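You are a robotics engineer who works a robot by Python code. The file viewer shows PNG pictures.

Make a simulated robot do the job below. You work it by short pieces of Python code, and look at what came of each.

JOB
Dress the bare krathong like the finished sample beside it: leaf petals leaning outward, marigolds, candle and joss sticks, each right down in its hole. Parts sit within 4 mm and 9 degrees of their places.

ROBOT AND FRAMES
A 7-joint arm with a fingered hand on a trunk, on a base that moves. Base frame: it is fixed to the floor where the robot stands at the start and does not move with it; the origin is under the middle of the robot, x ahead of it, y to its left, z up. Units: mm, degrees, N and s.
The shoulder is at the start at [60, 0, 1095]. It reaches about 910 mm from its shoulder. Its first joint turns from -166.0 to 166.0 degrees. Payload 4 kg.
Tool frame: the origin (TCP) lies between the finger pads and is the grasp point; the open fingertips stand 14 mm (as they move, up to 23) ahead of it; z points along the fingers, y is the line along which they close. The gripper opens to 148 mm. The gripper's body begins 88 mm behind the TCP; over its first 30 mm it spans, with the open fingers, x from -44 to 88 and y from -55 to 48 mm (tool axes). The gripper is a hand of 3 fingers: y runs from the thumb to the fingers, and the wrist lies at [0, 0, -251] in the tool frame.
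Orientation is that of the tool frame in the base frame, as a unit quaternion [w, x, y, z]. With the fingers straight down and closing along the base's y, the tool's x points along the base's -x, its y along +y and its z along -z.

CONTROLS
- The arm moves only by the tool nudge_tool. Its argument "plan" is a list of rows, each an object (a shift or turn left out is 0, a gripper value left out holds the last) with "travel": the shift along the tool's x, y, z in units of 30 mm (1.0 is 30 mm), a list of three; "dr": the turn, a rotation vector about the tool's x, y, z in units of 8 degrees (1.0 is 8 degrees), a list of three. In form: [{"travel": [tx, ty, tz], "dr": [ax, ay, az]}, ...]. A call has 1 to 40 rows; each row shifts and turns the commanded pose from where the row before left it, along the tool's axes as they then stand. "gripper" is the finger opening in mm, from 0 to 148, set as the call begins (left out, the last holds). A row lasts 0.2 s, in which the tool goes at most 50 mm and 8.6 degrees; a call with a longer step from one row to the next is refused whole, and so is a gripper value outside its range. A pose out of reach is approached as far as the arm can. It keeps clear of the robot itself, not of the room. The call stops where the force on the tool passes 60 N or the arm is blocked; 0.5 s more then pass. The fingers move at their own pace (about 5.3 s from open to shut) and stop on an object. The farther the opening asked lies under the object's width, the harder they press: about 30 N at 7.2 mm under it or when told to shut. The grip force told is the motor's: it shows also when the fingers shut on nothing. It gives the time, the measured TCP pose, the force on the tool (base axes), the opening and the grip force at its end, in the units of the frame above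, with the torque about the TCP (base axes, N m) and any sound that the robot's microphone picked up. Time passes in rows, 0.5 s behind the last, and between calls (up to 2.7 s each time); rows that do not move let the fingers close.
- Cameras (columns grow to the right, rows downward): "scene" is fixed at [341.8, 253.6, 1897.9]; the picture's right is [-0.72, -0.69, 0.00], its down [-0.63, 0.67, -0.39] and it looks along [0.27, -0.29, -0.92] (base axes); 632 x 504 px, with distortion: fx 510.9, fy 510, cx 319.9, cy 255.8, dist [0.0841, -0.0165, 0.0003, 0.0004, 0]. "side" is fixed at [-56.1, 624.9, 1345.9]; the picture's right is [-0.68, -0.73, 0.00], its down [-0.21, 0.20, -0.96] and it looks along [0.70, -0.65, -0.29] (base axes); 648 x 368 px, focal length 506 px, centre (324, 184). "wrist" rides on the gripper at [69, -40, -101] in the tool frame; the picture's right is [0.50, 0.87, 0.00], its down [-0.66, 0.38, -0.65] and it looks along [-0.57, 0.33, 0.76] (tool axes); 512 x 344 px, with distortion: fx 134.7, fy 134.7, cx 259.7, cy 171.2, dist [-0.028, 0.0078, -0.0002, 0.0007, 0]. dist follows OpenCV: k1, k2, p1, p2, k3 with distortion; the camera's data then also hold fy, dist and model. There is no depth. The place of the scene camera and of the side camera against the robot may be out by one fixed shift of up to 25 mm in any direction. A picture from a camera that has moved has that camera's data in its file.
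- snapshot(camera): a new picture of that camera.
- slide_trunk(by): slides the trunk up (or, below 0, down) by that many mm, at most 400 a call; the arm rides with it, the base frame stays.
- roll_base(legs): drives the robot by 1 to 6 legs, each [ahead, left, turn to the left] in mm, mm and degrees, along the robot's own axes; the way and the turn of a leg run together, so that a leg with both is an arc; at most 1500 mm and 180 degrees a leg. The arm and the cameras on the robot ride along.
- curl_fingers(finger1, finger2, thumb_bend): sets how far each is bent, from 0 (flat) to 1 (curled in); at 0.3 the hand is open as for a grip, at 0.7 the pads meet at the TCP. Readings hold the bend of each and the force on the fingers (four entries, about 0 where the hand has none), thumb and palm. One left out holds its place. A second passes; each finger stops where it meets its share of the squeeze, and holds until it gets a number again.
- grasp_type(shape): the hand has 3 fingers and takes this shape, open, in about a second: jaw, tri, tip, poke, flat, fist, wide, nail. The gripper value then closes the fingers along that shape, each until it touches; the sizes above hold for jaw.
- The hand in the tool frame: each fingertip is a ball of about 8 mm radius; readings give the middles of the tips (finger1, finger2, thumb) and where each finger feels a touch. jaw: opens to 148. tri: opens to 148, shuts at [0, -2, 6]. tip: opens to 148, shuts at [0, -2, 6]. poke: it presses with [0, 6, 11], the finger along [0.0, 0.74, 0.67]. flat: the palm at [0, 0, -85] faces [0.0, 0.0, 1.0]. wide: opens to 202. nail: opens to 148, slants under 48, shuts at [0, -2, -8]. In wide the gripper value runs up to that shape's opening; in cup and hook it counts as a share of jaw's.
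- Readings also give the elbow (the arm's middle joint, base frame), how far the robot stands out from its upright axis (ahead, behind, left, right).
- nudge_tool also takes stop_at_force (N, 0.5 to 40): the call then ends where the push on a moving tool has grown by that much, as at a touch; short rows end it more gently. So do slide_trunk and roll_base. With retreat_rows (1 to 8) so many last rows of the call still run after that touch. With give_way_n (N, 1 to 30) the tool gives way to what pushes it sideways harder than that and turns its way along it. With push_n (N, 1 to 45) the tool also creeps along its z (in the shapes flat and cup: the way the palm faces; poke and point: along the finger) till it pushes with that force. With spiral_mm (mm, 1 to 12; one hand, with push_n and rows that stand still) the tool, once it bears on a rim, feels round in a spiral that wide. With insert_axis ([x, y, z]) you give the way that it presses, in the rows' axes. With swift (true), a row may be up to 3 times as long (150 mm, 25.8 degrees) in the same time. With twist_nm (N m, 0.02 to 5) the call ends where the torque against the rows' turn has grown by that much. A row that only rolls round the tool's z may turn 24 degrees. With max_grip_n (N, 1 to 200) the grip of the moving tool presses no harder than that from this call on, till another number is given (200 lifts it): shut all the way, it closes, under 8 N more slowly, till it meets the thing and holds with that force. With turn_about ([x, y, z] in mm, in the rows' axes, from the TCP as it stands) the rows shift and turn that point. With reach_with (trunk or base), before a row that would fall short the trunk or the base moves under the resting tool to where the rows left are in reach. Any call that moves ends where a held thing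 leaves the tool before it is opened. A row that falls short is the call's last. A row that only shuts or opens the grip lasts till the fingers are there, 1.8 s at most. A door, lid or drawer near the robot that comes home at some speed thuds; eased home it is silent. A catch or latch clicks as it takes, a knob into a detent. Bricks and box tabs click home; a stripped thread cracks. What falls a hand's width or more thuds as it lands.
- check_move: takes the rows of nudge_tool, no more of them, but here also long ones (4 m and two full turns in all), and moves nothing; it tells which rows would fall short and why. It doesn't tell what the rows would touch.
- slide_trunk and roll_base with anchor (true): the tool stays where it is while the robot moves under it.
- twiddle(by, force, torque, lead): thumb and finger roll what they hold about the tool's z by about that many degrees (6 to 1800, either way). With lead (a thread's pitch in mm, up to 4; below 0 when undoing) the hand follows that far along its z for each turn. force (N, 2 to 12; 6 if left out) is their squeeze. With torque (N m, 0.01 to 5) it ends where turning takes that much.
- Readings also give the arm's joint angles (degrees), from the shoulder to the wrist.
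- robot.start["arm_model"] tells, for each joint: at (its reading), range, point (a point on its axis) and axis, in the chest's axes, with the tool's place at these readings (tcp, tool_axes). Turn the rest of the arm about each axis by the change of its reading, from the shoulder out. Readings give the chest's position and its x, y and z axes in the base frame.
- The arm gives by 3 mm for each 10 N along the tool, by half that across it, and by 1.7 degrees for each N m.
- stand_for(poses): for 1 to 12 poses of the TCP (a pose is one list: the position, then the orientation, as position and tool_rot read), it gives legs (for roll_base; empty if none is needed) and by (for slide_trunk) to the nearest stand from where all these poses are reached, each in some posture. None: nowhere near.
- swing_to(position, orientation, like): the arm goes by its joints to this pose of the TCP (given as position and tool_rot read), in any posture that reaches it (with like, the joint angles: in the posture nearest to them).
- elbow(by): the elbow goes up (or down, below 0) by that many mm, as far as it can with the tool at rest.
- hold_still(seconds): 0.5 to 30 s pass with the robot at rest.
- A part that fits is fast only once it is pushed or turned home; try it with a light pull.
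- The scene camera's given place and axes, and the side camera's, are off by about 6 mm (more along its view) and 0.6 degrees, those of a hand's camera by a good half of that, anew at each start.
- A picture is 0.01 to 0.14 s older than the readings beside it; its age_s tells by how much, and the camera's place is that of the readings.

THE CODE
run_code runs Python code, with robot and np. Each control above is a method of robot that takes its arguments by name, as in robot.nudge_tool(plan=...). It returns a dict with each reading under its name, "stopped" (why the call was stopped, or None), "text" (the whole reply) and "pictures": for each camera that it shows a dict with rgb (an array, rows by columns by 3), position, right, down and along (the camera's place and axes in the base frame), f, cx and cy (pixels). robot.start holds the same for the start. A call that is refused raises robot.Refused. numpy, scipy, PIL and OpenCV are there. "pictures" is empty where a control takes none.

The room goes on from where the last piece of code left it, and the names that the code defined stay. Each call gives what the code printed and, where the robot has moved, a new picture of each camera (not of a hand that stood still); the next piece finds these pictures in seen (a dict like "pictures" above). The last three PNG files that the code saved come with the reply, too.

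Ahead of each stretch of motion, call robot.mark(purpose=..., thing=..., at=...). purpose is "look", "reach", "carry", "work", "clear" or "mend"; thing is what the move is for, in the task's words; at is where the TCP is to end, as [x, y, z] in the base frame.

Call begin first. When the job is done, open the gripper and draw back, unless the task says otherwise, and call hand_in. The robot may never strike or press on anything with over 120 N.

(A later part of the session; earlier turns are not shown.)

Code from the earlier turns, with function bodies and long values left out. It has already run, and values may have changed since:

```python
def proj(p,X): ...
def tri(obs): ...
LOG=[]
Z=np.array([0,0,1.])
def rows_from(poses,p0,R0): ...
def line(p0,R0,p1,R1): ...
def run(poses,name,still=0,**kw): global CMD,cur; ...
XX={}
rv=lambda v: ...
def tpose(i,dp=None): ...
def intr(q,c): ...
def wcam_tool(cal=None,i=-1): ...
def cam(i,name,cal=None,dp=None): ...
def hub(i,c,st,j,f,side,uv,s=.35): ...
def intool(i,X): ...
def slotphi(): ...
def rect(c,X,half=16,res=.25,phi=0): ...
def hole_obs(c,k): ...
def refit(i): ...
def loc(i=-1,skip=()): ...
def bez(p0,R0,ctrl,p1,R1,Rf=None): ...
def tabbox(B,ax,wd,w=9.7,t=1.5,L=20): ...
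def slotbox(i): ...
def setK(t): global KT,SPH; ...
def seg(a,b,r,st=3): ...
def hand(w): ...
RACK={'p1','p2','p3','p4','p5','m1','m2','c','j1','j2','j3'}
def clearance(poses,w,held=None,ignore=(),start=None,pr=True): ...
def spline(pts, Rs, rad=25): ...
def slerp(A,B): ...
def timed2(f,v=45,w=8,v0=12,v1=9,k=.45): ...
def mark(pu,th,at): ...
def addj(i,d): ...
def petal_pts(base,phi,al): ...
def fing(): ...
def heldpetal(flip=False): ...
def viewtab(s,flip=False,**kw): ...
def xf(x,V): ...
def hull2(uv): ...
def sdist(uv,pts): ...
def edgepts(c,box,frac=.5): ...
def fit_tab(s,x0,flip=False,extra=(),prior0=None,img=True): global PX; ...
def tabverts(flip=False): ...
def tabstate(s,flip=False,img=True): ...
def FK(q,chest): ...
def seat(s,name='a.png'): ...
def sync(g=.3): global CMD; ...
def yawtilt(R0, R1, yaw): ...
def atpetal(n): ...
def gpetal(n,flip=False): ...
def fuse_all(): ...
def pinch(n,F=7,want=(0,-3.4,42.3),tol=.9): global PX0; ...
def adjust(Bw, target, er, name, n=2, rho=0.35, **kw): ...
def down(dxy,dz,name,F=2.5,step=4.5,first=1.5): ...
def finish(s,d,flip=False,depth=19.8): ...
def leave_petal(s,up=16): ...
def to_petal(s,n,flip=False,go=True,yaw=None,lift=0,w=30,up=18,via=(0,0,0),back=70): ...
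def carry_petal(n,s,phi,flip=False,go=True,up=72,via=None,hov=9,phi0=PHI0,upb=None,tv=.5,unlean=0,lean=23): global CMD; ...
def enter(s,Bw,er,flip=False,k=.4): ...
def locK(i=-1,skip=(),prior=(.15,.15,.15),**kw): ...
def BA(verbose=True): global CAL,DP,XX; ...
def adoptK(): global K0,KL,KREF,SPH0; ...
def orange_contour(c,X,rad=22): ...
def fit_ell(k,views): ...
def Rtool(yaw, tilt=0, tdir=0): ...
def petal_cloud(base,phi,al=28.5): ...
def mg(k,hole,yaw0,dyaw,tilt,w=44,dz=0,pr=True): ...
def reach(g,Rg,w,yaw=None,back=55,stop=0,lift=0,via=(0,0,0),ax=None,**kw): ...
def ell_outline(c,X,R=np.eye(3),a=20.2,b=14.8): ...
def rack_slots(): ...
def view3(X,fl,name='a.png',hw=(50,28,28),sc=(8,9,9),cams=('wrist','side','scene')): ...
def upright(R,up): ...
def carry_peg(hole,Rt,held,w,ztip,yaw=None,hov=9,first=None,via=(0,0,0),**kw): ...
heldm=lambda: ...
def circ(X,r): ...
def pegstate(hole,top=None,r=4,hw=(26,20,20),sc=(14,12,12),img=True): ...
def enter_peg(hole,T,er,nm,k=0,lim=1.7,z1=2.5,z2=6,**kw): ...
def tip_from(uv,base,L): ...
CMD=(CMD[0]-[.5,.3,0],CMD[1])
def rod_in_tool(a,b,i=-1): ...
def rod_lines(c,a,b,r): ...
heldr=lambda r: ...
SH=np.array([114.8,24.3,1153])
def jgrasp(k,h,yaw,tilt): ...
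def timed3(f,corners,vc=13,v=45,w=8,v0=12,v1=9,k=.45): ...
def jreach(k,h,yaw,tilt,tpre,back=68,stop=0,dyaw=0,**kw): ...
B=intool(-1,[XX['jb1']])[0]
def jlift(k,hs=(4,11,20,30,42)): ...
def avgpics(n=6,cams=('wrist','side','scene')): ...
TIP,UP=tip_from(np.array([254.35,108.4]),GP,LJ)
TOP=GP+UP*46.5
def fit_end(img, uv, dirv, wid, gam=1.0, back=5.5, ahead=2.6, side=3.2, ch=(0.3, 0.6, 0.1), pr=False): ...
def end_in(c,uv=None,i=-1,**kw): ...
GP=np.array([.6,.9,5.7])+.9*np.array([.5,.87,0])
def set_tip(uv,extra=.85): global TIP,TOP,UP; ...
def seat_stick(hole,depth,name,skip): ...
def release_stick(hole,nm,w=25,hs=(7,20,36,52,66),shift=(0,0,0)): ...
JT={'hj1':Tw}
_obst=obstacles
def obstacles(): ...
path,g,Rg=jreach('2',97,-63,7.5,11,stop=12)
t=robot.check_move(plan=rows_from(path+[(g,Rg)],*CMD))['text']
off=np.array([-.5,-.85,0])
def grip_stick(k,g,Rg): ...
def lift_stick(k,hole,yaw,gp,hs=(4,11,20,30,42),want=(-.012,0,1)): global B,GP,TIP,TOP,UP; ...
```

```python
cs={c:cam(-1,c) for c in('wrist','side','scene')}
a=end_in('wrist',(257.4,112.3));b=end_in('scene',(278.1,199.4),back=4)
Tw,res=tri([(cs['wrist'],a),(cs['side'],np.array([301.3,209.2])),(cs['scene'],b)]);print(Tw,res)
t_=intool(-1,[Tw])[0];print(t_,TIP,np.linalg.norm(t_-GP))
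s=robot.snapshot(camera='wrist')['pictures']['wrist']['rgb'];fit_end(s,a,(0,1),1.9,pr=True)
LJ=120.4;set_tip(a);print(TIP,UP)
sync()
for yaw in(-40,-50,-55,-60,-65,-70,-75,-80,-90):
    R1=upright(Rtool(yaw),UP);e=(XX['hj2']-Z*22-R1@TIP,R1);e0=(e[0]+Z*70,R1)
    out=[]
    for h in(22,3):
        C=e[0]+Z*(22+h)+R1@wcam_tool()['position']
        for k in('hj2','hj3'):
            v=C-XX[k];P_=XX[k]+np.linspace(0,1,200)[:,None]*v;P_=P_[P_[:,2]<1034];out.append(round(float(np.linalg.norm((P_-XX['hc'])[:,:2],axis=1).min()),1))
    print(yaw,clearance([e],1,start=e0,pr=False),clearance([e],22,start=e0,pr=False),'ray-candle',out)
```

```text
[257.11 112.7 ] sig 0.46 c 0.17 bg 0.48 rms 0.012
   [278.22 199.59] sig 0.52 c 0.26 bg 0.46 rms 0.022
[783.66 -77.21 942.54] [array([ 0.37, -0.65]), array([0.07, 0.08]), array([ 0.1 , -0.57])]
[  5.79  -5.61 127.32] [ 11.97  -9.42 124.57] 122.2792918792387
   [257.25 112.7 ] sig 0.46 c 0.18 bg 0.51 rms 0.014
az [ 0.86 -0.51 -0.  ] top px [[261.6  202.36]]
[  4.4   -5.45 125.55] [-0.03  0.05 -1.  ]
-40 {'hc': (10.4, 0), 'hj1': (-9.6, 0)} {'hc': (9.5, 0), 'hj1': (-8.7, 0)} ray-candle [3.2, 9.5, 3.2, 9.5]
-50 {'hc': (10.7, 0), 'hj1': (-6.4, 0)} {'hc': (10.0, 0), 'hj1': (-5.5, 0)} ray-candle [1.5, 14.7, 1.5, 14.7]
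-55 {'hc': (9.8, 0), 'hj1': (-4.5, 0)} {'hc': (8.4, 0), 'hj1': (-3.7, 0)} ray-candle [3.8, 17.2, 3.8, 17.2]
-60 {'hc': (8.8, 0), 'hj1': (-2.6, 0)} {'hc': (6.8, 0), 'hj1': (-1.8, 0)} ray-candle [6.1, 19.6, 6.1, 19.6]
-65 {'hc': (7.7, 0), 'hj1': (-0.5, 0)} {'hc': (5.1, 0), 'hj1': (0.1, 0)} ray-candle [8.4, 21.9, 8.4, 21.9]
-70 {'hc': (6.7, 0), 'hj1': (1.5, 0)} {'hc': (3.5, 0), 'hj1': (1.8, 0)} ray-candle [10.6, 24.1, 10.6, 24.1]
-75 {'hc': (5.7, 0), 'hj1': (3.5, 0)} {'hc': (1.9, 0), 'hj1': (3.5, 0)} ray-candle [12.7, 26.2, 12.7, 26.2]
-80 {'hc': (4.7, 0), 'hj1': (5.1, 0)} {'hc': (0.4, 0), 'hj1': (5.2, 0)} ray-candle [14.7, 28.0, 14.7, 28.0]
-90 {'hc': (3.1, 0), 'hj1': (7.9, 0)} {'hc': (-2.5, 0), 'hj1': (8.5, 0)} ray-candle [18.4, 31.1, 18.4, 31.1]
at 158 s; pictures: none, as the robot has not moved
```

```python
names=[l['name'] for l in LOG];i1=names.index('ins_j1');i2=names.index('back_j1');i3=names.index('seat_j1')
W,res=tri([(cam(i1,'wrist'),np.array([272.6,125.9])),(cam(i2,'side'),np.array([350.9,208.6]))]);print(W-XX['hc'],res)
WICK=W
def obstacles():
    O=_obst()
    for k,t in JT.items():O[k]=seg(XX[k],t,2)
    u=(WICK-XX['hc']);L=np.linalg.norm(u);u/=L
    O['hc']=np.vstack([seg(XX['hc'],XX['hc']+u*87,6),seg(XX['hc']+u*88,WICK-u,1.2,1)])
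    return O
for dep in(22,18):
  for yaw in(-75,-80,-85,-90,-95,-100,-110,-120,-125,-130):
    R1=upright(Rtool(yaw),UP);e=(XX['hj2']-Z*dep-R1@TIP,R1);e0=(e[0]+Z*70,R1)
    f=lambda w:{k:v[0] for k,v in clearance([(e[0]+Z*40,R1),(e[0]+Z*20,R1),e],w,start=e0,pr=False).items()}
    print(dep,yaw,f(1),f(14),f(20))
```

```text
[ 0.27  0.32 99.53] [array([0.25, 0.12]), array([0.13, 0.05])]
22 -75 {'hc': 6.9, 'hj1': 3.4} {'hc': 5.4, 'hj1': 3.4} {'hc': 5.1, 'hj1': 3.2}
22 -80 {'hc': 5.5, 'hj1': 5.0} {'hc': 3.7, 'hj1': 5.0} {'hc': 3.2, 'hj1': 4.8}
22 -85 {'hc': 4.2, 'hj1': 6.4} {'hc': 1.9, 'hj1': 6.3} {'hc': 1.2, 'hj1': 6.4}
22 -90 {'hc': 3.0, 'hj1': 7.8} {'hc': 0.2, 'hj1': 7.6} {'hc': -0.7, 'hj1': 8.0}
22 -95 {'hc': 2.0, 'hj1': 7.9} {'hc': -1.3, 'hj1': 8.2} {'hc': -2.5, 'hj1': 9.0}
22 -100 {'hc': 1.3, 'hj1': 6.9} {'hc': -2.5, 'hj1': 6.9} {'hc': -4.0, 'hj1': 7.5}
22 -110 {'hc': 1.0, 'hj1': 4.4} {'hc': -3.0, 'hj1': 4.2} {'hc': -4.7, 'hj1': 4.3}
22 -120 {'hc': 2.3, 'hj1': 1.4} {'hc': -0.9, 'hj1': 1.3} {'hc': -2.1, 'hj1': 1.1}
22 -125 {'hc': 3.3, 'hj1': -0.6} {'hc': 0.7, 'hj1': -0.4} {'hc': -0.3, 'hj1': -0.4}
22 -130 {'hc': 4.5, 'hj1': -2.5} {'hc': 2.4, 'hj1': -2.1} {'hc': 1.7, 'hj1': -2.1}
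18 -75 {'hc': 8.7, 'hj1': 3.4} {'hc': 6.6, 'hj1': 3.3} {'hc': 5.9, 'hj1': 3.2}
18 -80 {'hc': 7.6, 'hj1': 5.0} {'hc': 5.1, 'hj1': 4.8} {'hc': 4.2, 'hj1': 4.8}
18 -85 {'hc': 6.6, 'hj1': 6.5} {'hc': 3.6, 'hj1': 6.3} {'hc': 2.5, 'hj1': 6.4}
18 -90 {'hc': 5.6, 'hj1': 7.8} {'hc': 2.3, 'hj1': 7.7} {'hc': 1.1, 'hj1': 8.0}
18 -95 {'hc': 4.8, 'hj1': 8.2} {'hc': 1.3, 'hj1': 8.4} {'hc': -0.3, 'hj1': 9.2}
18 -100 {'hc': 4.3, 'hj1': 7.2} {'hc': 0.5, 'hj1': 7.1} {'hc': -1.3, 'hj1': 7.7}
18 -110 {'hc': 4.1, 'hj1': 4.7} {'hc': 0.1, 'hj1': 4.4} {'hc': -1.8, 'hj1': 4.6}
18 -120 {'hc': 5.0, 'hj1': 1.6} {'hc': 1.4, 'hj1': 1.5} {'hc': -0.1, 'hj1': 1.4}
18 -125 {'hc': 5.9, 'hj1': -0.4} {'hc': 2.5, 'hj1': 0.0} {'hc': 1.2, 'hj1': -0.2}
18 -130 {'hc': 6.7, 'hj1': -2.4} {'hc': 3.9, 'hj1': -1.7} {'hc': 2.7, 'hj1': -1.9}
at 158 s; pictures: none, as the robot has not moved
```

```python
path=carry_peg('hj2',Rtool(-79),heldr(2),1,1032,yaw=-16,hov=22,first=np.array([-70,32,85]))
t=robot.check_move(plan=rows_from(path,*CMD))['text'];print(t)
c=clearance(path,1,heldr(2),pr=False)
if t.startswith('every row') and all(v[0]>(4 if k=='hj1' else 12) for k,v in c.items()):
    run(path,'hov_j2');fing();locK();d,er,T=pegstate('hj2',top=167,r=2.7,hw=(18,18,18),sc=(18,14,16))
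```

```text
clear 11 {'j3': (29.7, 0), 'hc': (18.8, 8), 'hj1': (5.1, 10), 'kr': (20.0, 10), 'rack': (20.9, 0)}
every row is in reach
fingertips at the last pose, as now bent (base frame): [[551.0, 33.0, 1082.0], [552.0, 18.0, 1082.0], [540.0, 22.0, 1082.0]]
hov_j2 n 11 stop None t 160.9 p [ 548.2   22.2 1085.6] err [ 1.06 -1.76 -1.47] [-0.19  0.14  0.12] F [-1.2, 0.0, -0.6] grip 3.6 6.7 q [-48.1, 25.0, -59.8, 105.5, 23.9, 60.1, -31.5]
{'grip_width': 3.6, 'finger_force': 6.7, 'finger forces': [5.9, 4.8, 0.0, 0.1, 5.8, 0.0], 'fingertips': [[8.4, 4.1, 5.2], [-5.9, 3.5, 5.5], [0.4, -8.1, 5.3]], 'touch': [[3.7, 1.3, 5.4], [-1.5, 0.8, 4.8], [1.4, -1.8, 4.3]]}
K [-15.96  -0.35 -11.63] dp [ 0.28  0.4   0.01  0.04 -0.03 -0.  ] wr.hj2:0.01 wr.hj3:0.11
tip-hole [ 0.22 -1.48 20.24] tilt [-0.1   0.09  0.  ] lag [ 0.38 -1.25 -1.76]
at 161 s; pictures: scene, wrist, side, a.png
```

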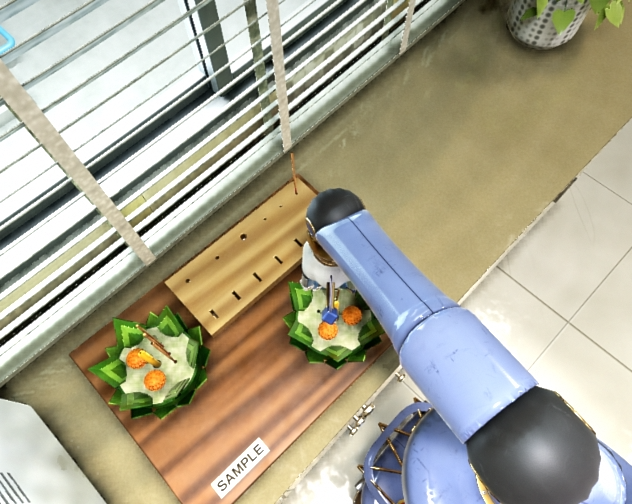

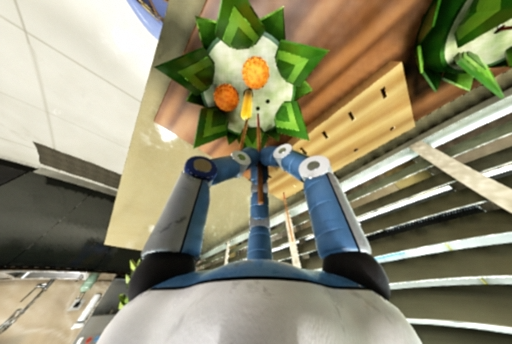

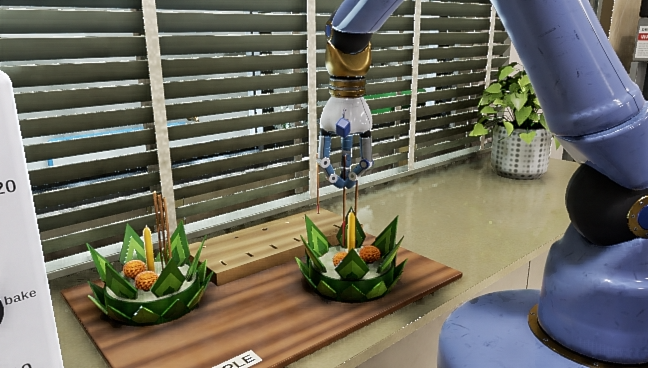

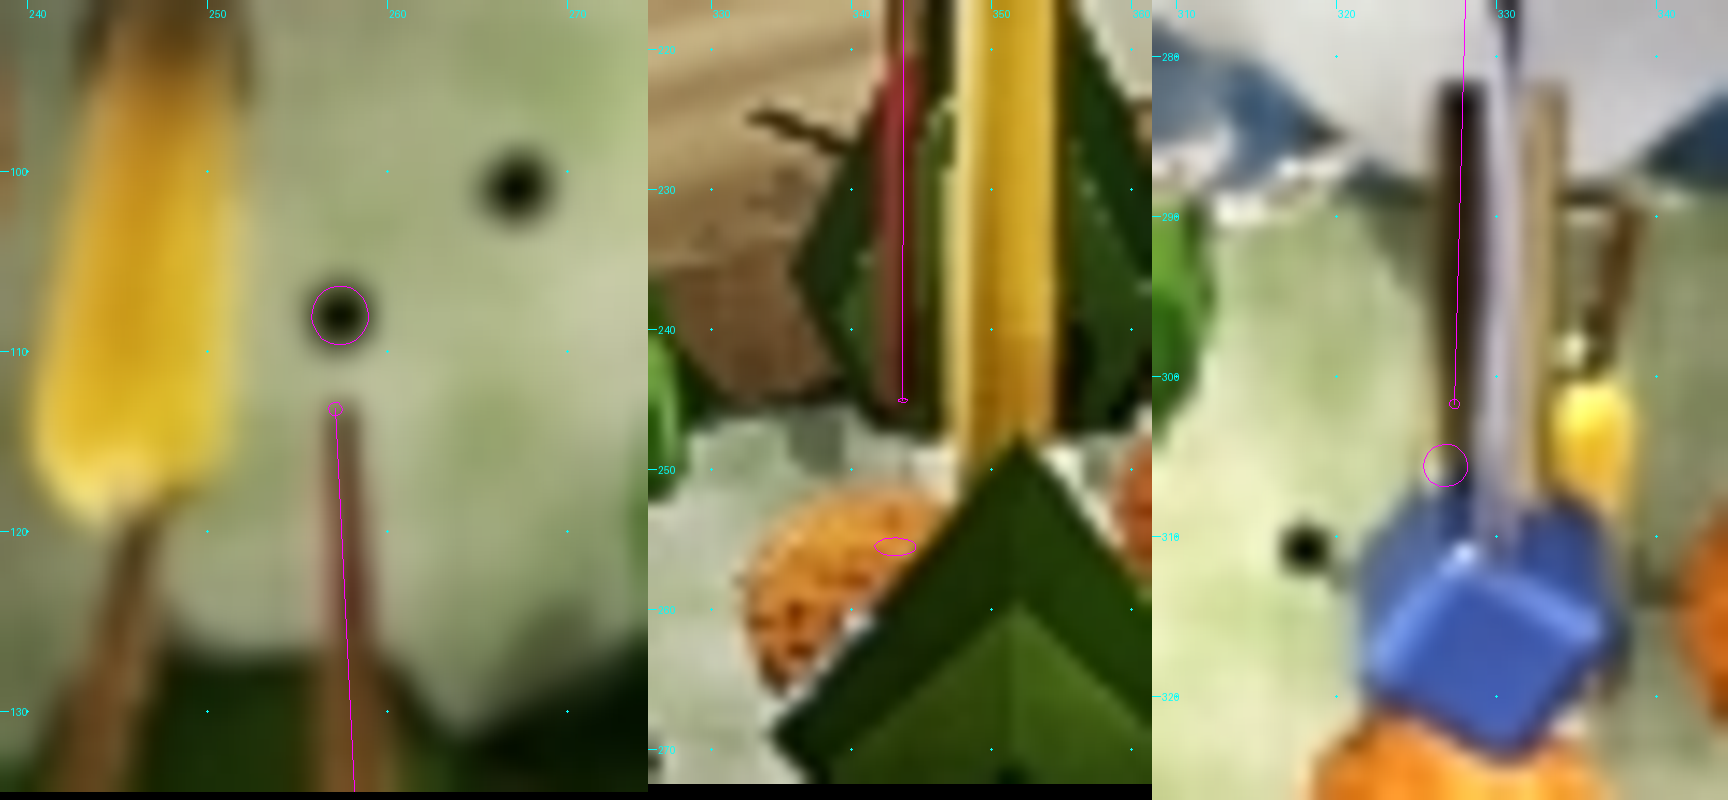

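```python
a=(end_in('wrist',(257.4,113.1),ahead=2.2)+end_in('wrist',(257.4,113.1),gam=2.2,ahead=2.2))/2
wc=cam(-1,'wrist');print(hole_obs(wc,'hj2'),hole_obs(wc,'hj3'))
LJ=120.8;set_tip(a)
d,er,T=pegstate('hj2',img=False);print(proj(cam(-1,'side'),[T]))
assert np.linalg.norm(a-[257.4,113.1])<.6
sync();adjust(T,XX['hj2']+Z*3,er*0,'adj_j2',n=3);locK(skip=['hj2']);d,er,T=pegstate('hj2',top=167,r=2.7,hw=(18,18,18),sc=(18,14,16))
print(hole_obs(cam(-1,'wrist'),'hj3'))
```

```text
[257.51 113.01] sig 0.54 c 0.35 bg 0.67 rms 0.012
   [257.51 112.86] sig 0.62 c 0.37 bg 0.42 rms 0.016
(array([257.41, 108.05]), array([ 0.02,  0.  , -0.  ]), np.float64(0.9651481785796326)) (array([267.23, 100.93]), array([-0.13, -0.13,  0.  ]), np.float64(0.9515106612477002))
az [ 0.68 -0.73 -0.  ] top px [[261.25 202.21]]
tip-hole [ 1.06 -1.46 19.9 ] tilt [-0.09 -0.31  0.  ] lag [ 0.38 -1.25 -1.76]
[[343.36 245.14]]
adj_j2 n 3 stop None t 161.9 p [ 546.7   24.6 1069.2] err [ 0.41 -0.14 -0.01] [-0.14 -0.04  0.08] F [0.7, 0.1, -0.2] grip 3.6 6.9 q [-48.4, 26.7, -60.0, 107.2, 26.1, 58.0, -33.1]
K [-15.98  -0.37 -11.64] dp [ 0.29  0.82 -0.03  0.06 -0.02 -0.  ] wr.hj3:0.14 sc.hj3:0.11
tip-hole [-0.1   0.94  4.1 ] tilt [-0.12 -0.42  0.  ] lag [-0.18  0.42  0.29]
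(array([267.43, 105.76]), array([-0.11, -0.18,  0.  ]), np.float64(0.9573515094048198))
at 162 s; pictures: scene, wrist, side, a.png
```

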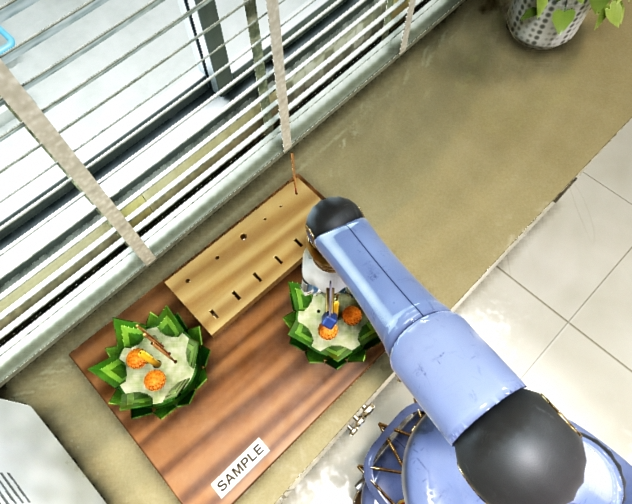

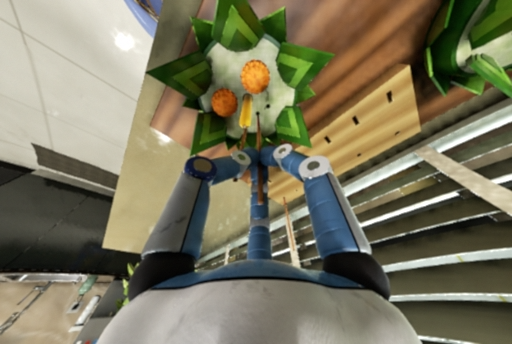

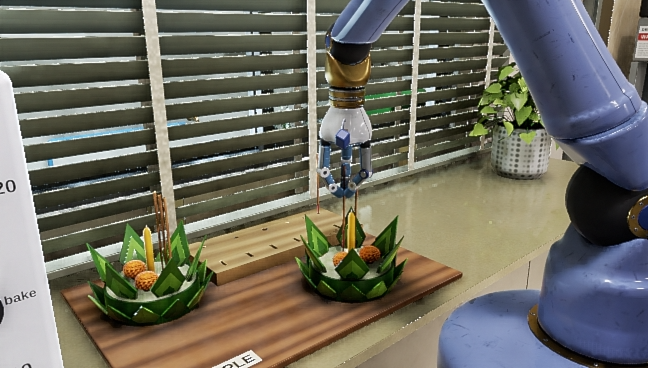

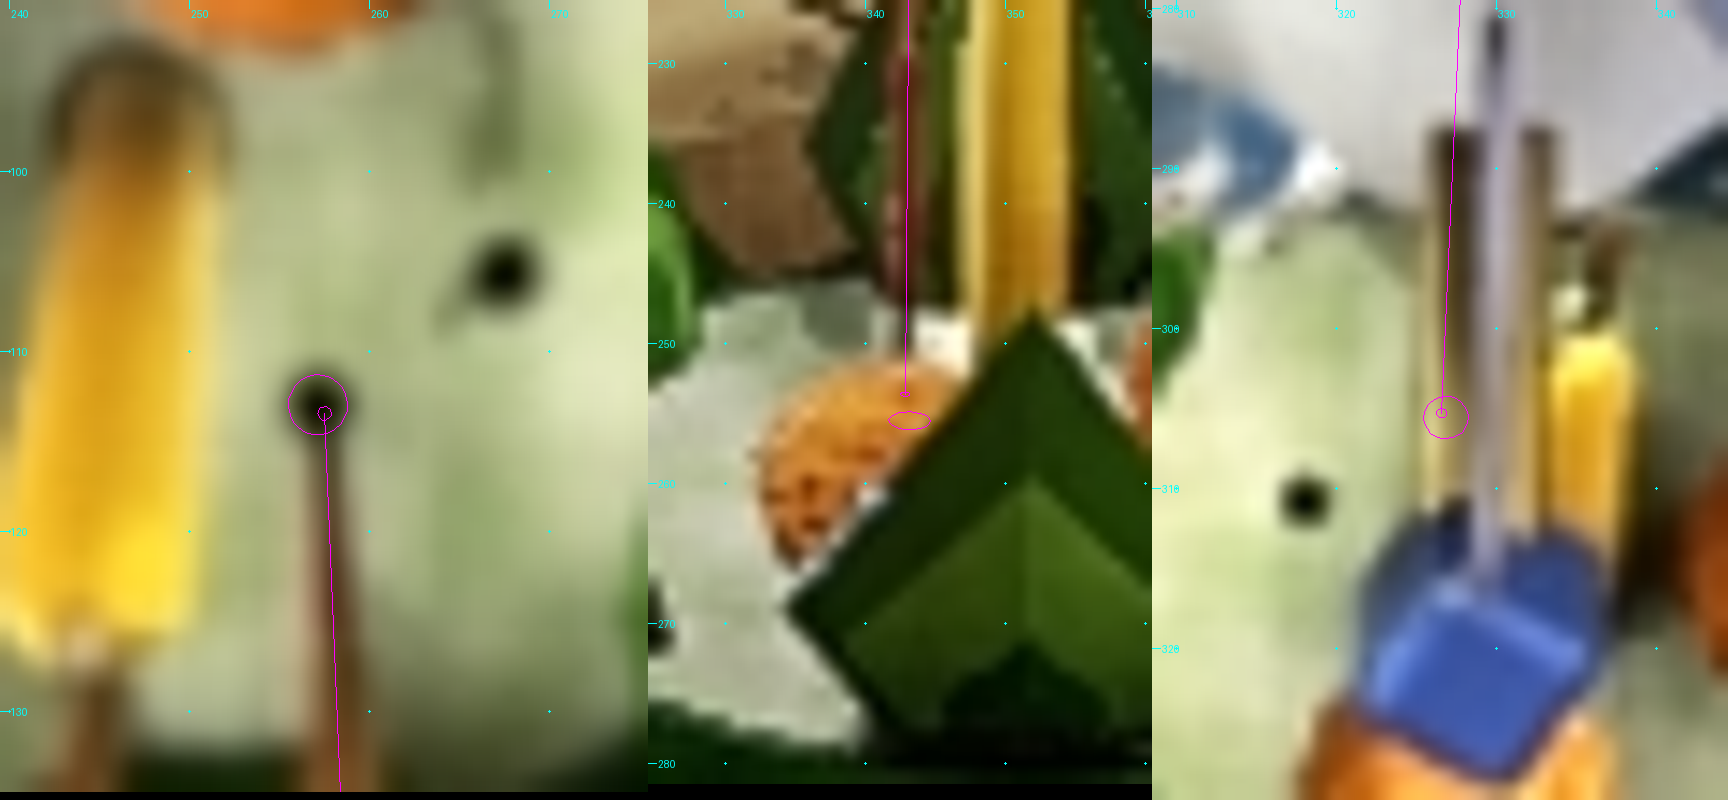

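```python
down(np.array([.15,-.8]),9,'ins_j2',F=2.2,step=3.8);locK(skip=['hj2']);d,er,T=pegstate('hj2',top=167,r=2.7,hw=(30,22,20),sc=(10,7,10));fing()
```

```text
ins_j2 n 3 stop None t 163.0 p [ 545.7   23.5 1061.1] err [-0.74 -0.44  0.89] [-0.14 -0.04  0.08] F [0.0, 0.5, 0.4] grip 3.5 6.7 q [-47.6, 27.2, -59.2, 108.0, 26.8, 56.7, -33.8]
K [-16.    -0.37 -11.64] dp [ 0.66  1.09  0.03  0.06 -0.05 -0.  ] wr.hj3:0.20 sc.hj3:0.11
tip-hole [-0.07 -0.56 -4.13] tilt [-0.13 -0.46  0.  ] lag [-0.42 -0.27  1.07]
{'grip_width': 3.5, 'finger_force': 6.7, 'finger forces': [5.7, 4.5, 0.0, 0.1, 6.0, 0.0], 'fingertips': [[7.0, 3.6, 4.6], [-6.3, 3.2, 5.7], [0.4, -8.1, 5.3]], 'touch': [[3.1, 0.6, 5.4], [-1.7, 0.1, 5.1], [0.9, -2.0, 4.8]]}
at 163 s; pictures: scene, wrist, side, a.png
```

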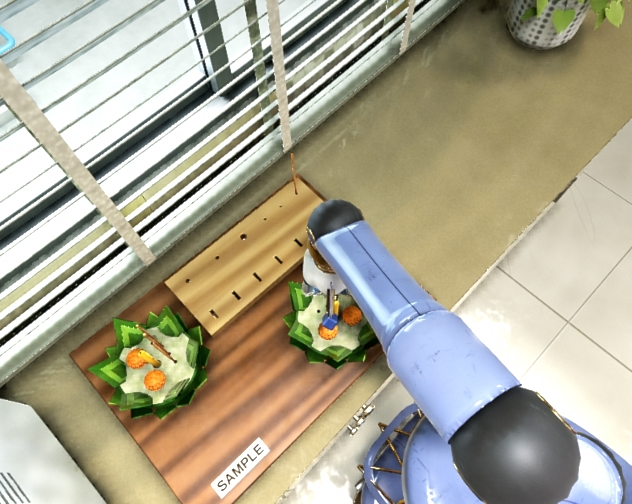

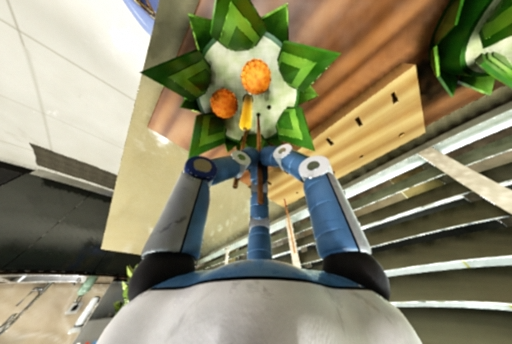

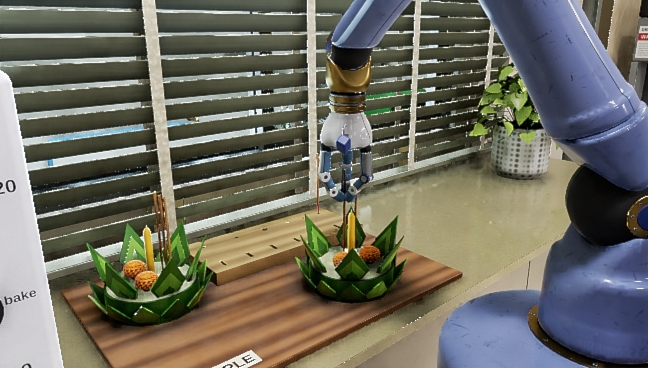

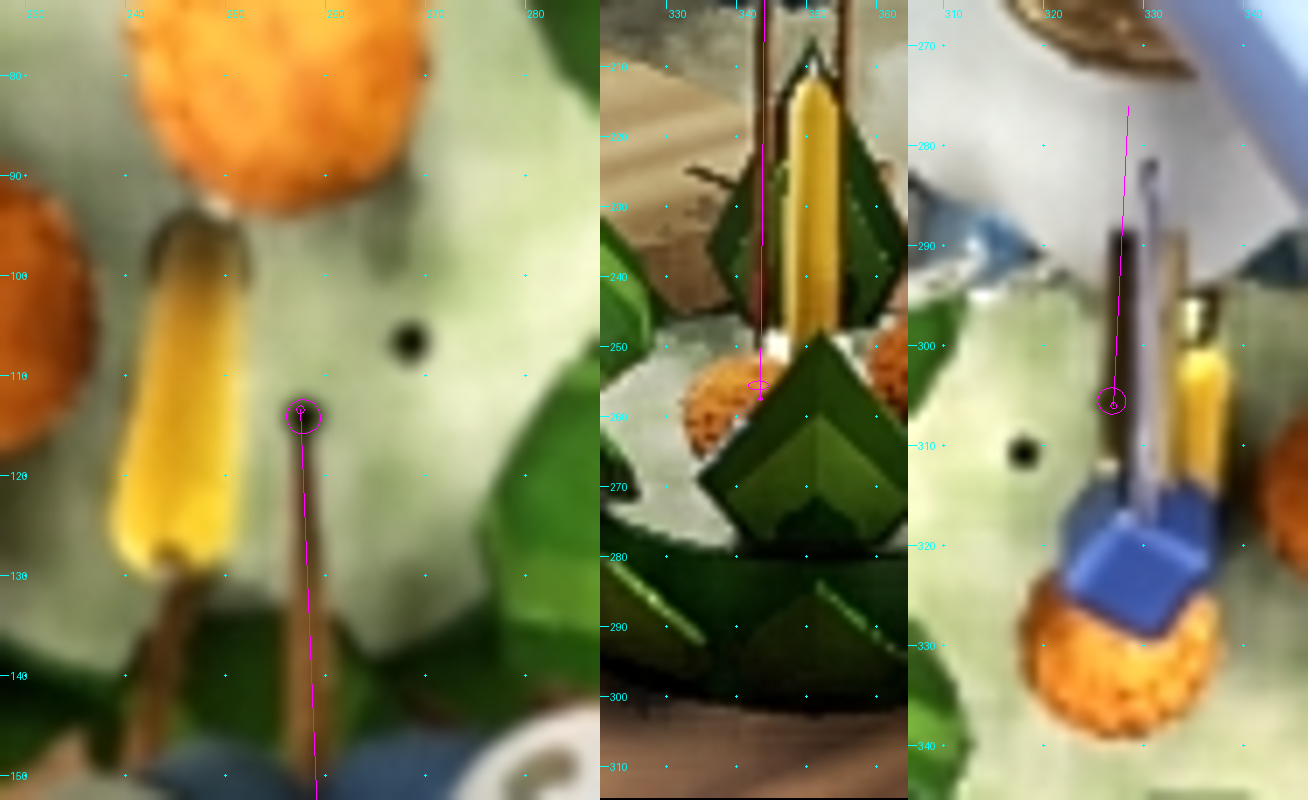

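```python
def seat_stick(hole,depth,name,skip,bias=(0,0),loc=True):
    p,R=tpose(-1);G=p+R@GP-XX[hole];lag=p-CMD[0];dxy=-(G-.5*lag)[:2]+bias;dz=depth+(CMD[0]+R@TIP-XX[hole])[2];print('grip-hole',G,dxy,dz)
    p0,R0=CMD;n=int(np.ceil(dz/4.6));path=[(p0+np.r_[dxy*min(1,(k+1)/3),-dz*(k+1)/n],R0) for k in range(n)];clearance(path,1)
    run(path,name,stop_at_force=2.2)
    if loc:locK(skip=skip)
    r=pegstate(hole,top=167,r=2.7,hw=(40,22,20),sc=(5,6,10));fing();p,R=tpose(-1);print('grip-hole',p+R@GP-XX[hole]);return r
d,er,T=seat_stick('hj2',21,'seat_j2',['hj2'],bias=(1.2,-2.4))
```

```text
grip-hole [ -1.05  -0.29 116.67] [ 2.03 -2.25] 15.80547904471564
clear 4 {'hc': (8.7, 3), 'hj1': (2.9, 3)}
seat_j2 n 4 stop None t 164.1 p [ 548.9   23.4 1044.8] err [0.43 1.71 0.39] [-0.14 -0.04  0.08] F [-0.7, -0.6, 0.2] grip 2.6 6.7 q [-45.7, 28.8, -57.3, 108.6, 28.5, 54.8, -35.2]
K [-15.99  -0.36 -11.63] dp [ 0.38  0.72 -0.    0.04 -0.03 -0.  ] wr.hj3:0.13 sc.hj3:0.13
tip-hole [  2.4   -1.73 -19.78] tilt [-0.15 -0.4   0.  ] lag [0.15 0.86 1.22]
{'grip_width': 2.6, 'finger_force': 6.7, 'finger forces': [6.0, 4.6, 0.0, 0.0, 6.2, 0.1], 'fingertips': [[7.0, 3.6, 4.6], [-6.3, 3.2, 5.7], [0.4, -8.1, 5.3]], 'touch': [[2.6, 1.3, 5.2], [-1.2, 0.5, 4.7], [0.3, -3.5, 4.5]]}
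grip-hole [  1.54  -1.42 101.02]
at 164 s; pictures: scene, wrist, side, a.png
```

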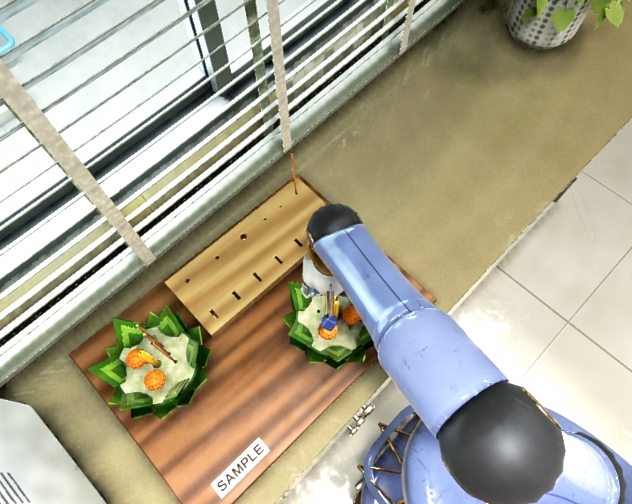

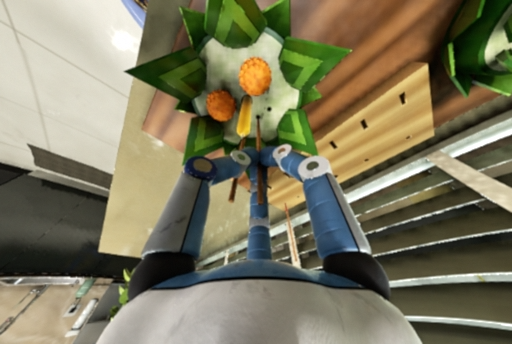

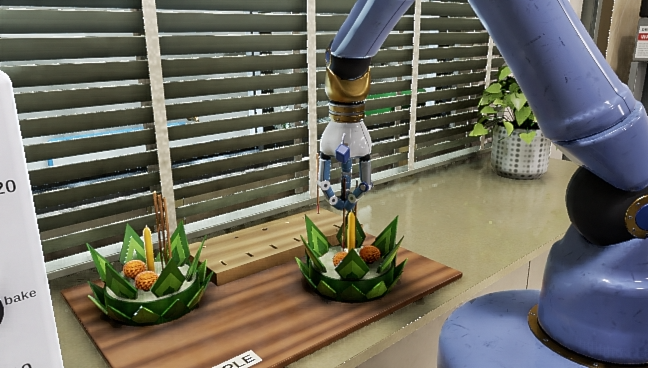

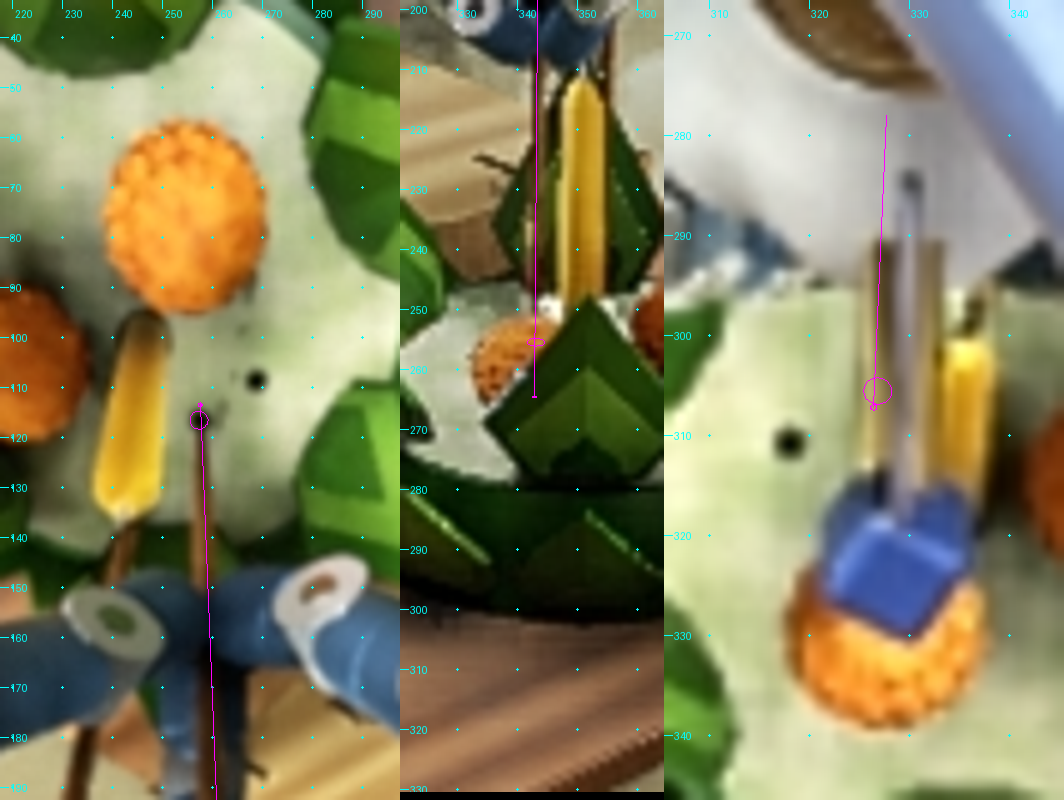

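```python
release_stick('hj2','j2',w=23,shift=(.8,.8,0))
```

```text
clear 5 {'hc': (6.3, 0), 'hj1': (2.8, 3), 'hj2': (7.5, 0)}
open_j2 n 2 stop None t 165.7 p [ 549.1   23.6 1044.8] err [0.58 1.65 0.03] [-0.11 -0.03  0.04] F [0.5, 0.7, 0.1] grip 23.3 0.0 q [-45.7, 28.8, -57.3, 108.6, 28.5, 54.8, -35.2]
{'grip_width': 23.3, 'finger_force': 0.0, 'finger forces': [0.0, 0.1, 0.1, 0.1, 0.1, 0.0], 'fingertips': [[16.9, 9.0, 5.2], [-15.6, 8.3, 5.5], [-0.4, -19.2, 5.8]], 'touch': None}
back_j2 n 5 stop None t 167.1 p [ 548.4   24.  1112.4] err [-0.92  1.25  1.63] [-0.09 -0.2   0.04] F [-0.5, -0.9, 0.8] grip 23.3 0.0 q [-50.6, 23.8, -62.9, 102.8, 22.6, 64.0, -30.4]
at 167 s; pictures: scene, wrist, side, a.png
```

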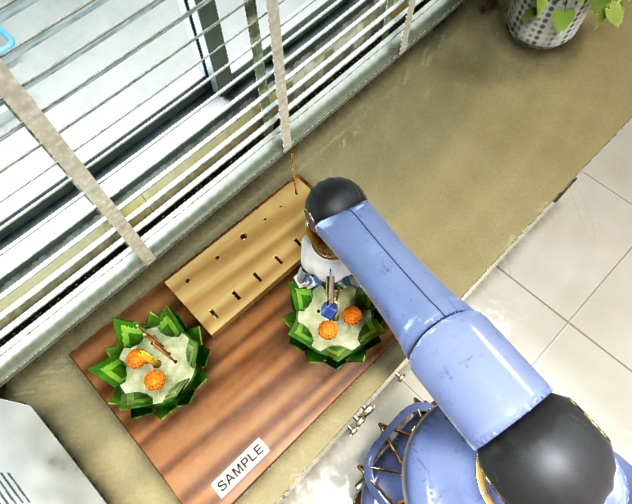

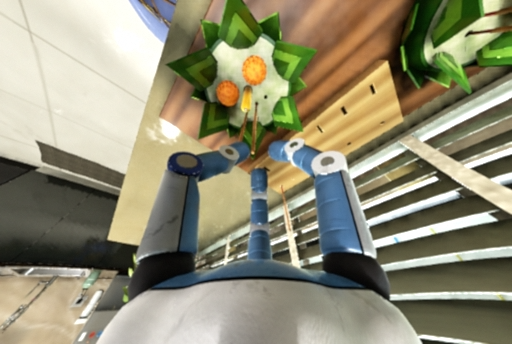

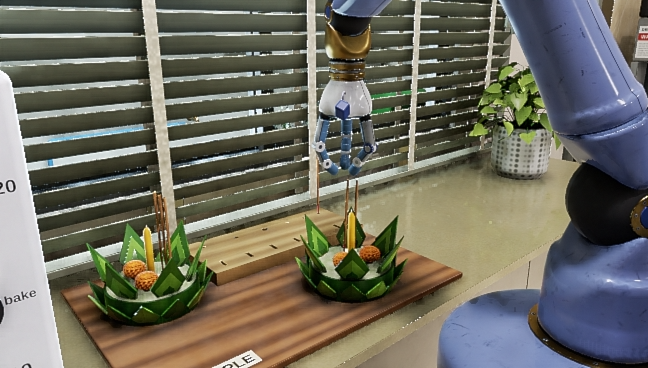

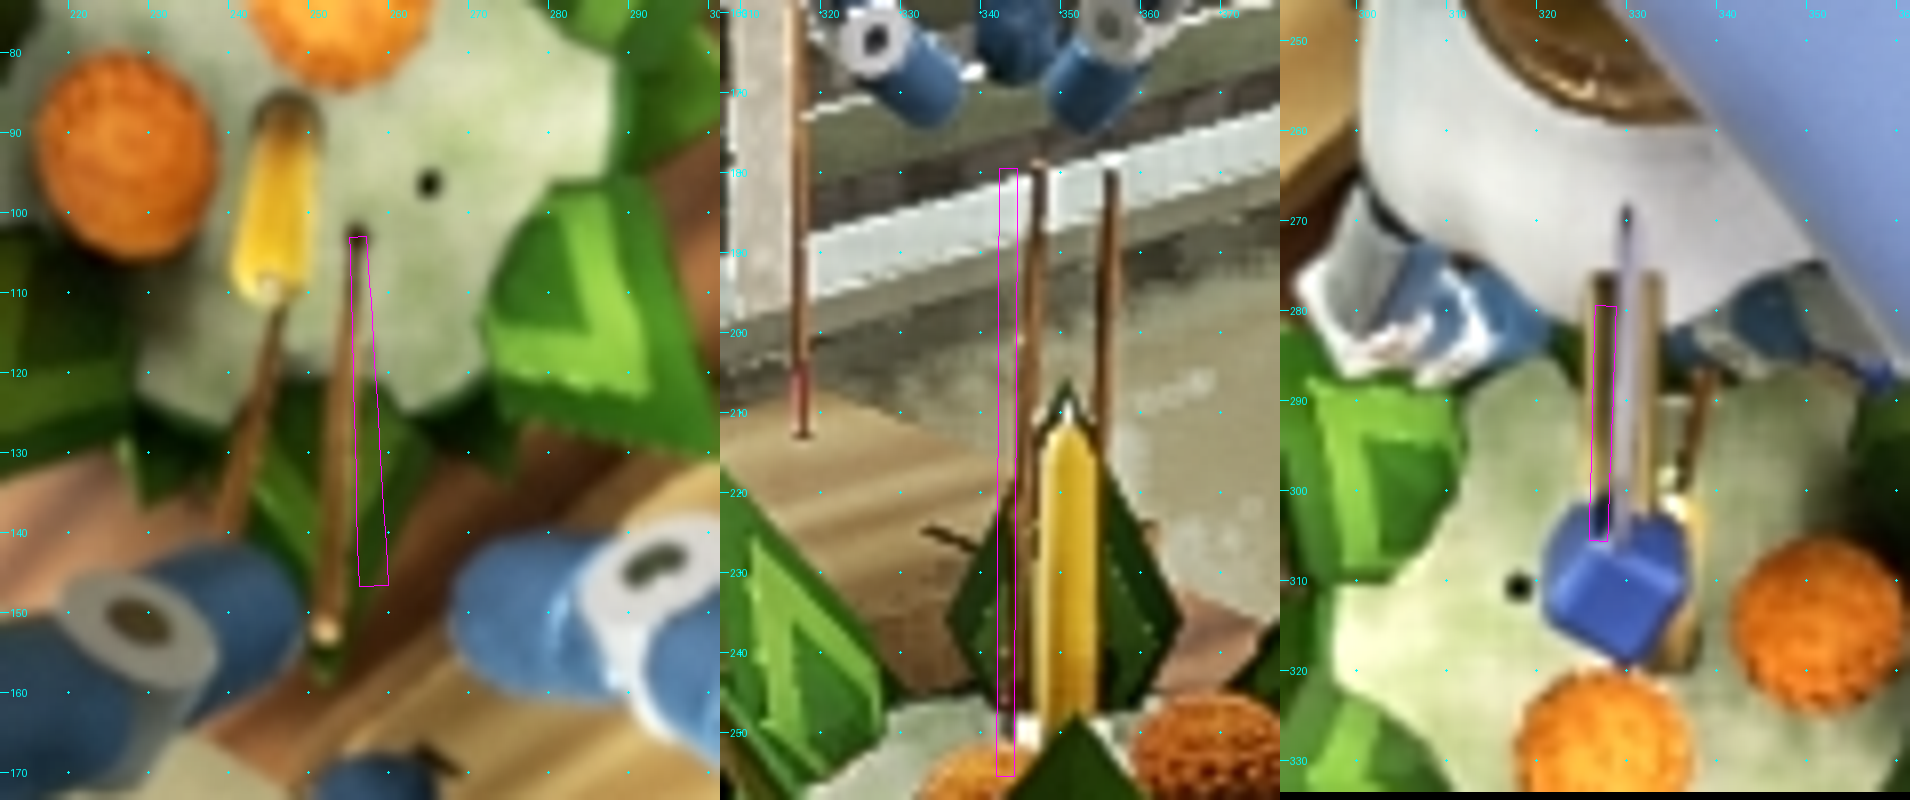

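```python
locK()
Tw,res=tri([(cam(-1,'wrist'),np.array([252.2,152.4])),(cam(-1,'side'),np.array([347.5,178.6]))]);v=Tw-XX['hj2'];print(Tw,res,v,np.degrees(np.arctan2(np.linalg.norm(v[:2]),v[2])))
JT['hj2']=Tw
for yaw in(-50,-60,-70,-75,-80,-90,-100):
    R1=Rtool(yaw,8,-12+yaw+70);e=(XX['hj3']+Z*105+np.array([-.8,0,0]),R1);e0=(e[0]+Z*70,R1)
    f=lambda w:{k:v[0] for k,v in clearance([(e[0]+Z*40,R1),(e[0]+Z*20,R1),e],w,start=e0,pr=False).items()}
    print(yaw,f(1),f(23))
sync()
path,g,Rg=jreach('3',97,-75,8.3,12.5,stop=12)
t=robot.check_move(plan=rows_from(path+[(g,Rg)],*CMD))['text'];print(t)
for p,R in path:print(p)
```

```text
K [-15.95  -0.35 -11.63] dp [ 0.07  0.25 -0.02  0.03 -0.01 -0.  ] wr.hj3:0.06 sc.hj3:0.05
[ 547.55   14.81 1084.15] [array([ 0.03, -0.  ]), array([ 0.02, -0.  ])] [ -0.23  -9.73 144.83] 3.844331704545335
-50 {'hc': 4.7, 'hj1': 7.2, 'hj2': 6.9} {'hc': 2.4, 'hj1': 5.1, 'hj2': 6.4}
-60 {'hc': 2.7, 'hj1': 13.3, 'hj2': 10.5} {'hc': -1.3, 'hj1': 11.4, 'hj2': 9.7}
-70 {'hc': 2.3, 'hj1': 17.7, 'hj2': 12.8} {'hc': -2.4, 'hj1': 17.6, 'hj2': 12.9}
-75 {'hc': 2.8, 'hj1': 20.0, 'hj2': 11.3} {'hc': -1.5, 'hj1': 20.7, 'hj2': 12.6}
-80 {'hc': 3.8, 'hj1': 22.2, 'hj2': 9.3} {'hc': 0.0, 'hj1': 23.6, 'hj2': 10.9}
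-90 {'hc': 6.6, 'hj1': 21.3, 'hj2': 5.2} {'hc': 4.1, 'hj1': 22.8, 'hj2': 7.4}
-100 {'hc': 10.1, 'hj1': 16.7, 'hj2': 1.1} {'hc': 8.4, 'hj1': 17.0, 'hj2': 3.4}
wrist dist [486. 513. 541. 569. 597. 619. 634. 644. 650. 653. 654. 655. 656.]
clear 13 {'j3': (9.9, 9), 'hj1': (13.3, 0), 'hj2': (11.7, 0)}
every row is in reach
fingertips at the last pose, as now bent (base frame): [[782.0, -103.0, 1022.0], [790.0, -135.0, 1024.0], [759.0, -127.0, 1020.0]]
[ 570.92    9.12 1112.01]
[ 605.28  -12.83 1113.21]
[ 640.43  -35.28 1113.69]
[ 675.55  -57.71 1111.8 ]
[ 710.17  -79.82 1107.53]
[ 736.87  -96.88 1103.14]
[ 755.3  -108.65 1100.1 ]
[ 767.92 -116.71 1097.41]
[ 775.56 -121.55 1089.82]
[ 777.39 -122.65 1076.84]
[ 776.95 -122.28 1060.14]
[ 776.64 -122.01 1048.25]
[ 776.43 -121.84 1040.41]
at 167 s; pictures: scene, wrist, side
```

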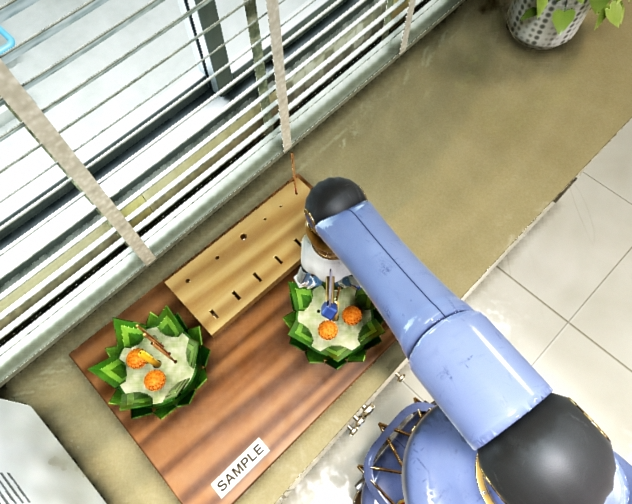

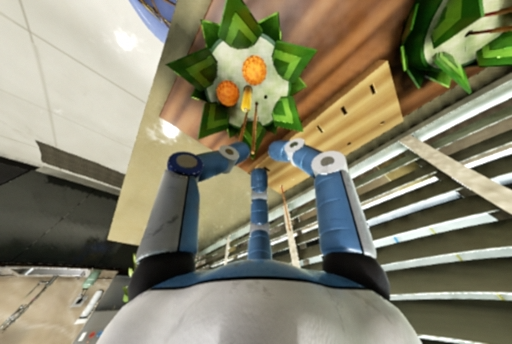

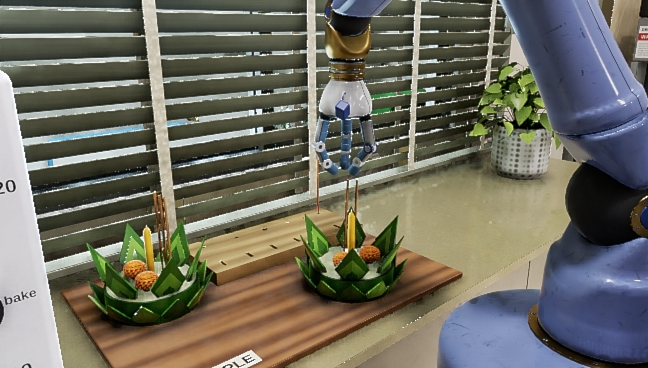

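```python
path,g,Rg=jreach('3',104,-79,9.2,12.5,back=61,stop=12)
t=robot.check_move(plan=rows_from(path+[(g,Rg)],*CMD))['text'];print(t)
if t.startswith('every row'):
    mark('reach','joss stick',g)
    run(path,'pre_j3')
    print('rod in tool',rod_in_tool(XX['jb3'],XX['jt3']))
    view3(XX['jb3']+Z*95,lambda c:rod_lines(c,XX['jb3'],XX['jt3'],2),hw=(45,35,35),sc=(8,9,9))
```

```text
wrist dist [487. 516. 545. 575. 603. 624. 638. 646. 652. 653. 653. 653.]
clear 12 {'j3': (10.0, 9), 'hj1': (13.2, 0), 'hj2': (11.8, 0)}
every row is in reach
fingertips at the last pose, as now bent (base frame): [[783.0, -104.0, 1029.0], [789.0, -136.0, 1031.0], [759.0, -126.0, 1026.0]]
pre_j3 n 12 stop None t 169.9 p [ 776.8 -123.3 1046.6] err [ 0.28 -1.32 -0.79] [-0.03  0.23 -0.01] F [-0.2, -0.6, -0.6] grip 23.6 0.1 q [1.4, 66.0, -44.3, 31.7, 41.0, 81.2, -34.0]
rod in tool [1.21 0.89 6.  ]
at 170 s; pictures: scene, wrist, side, a.png
```

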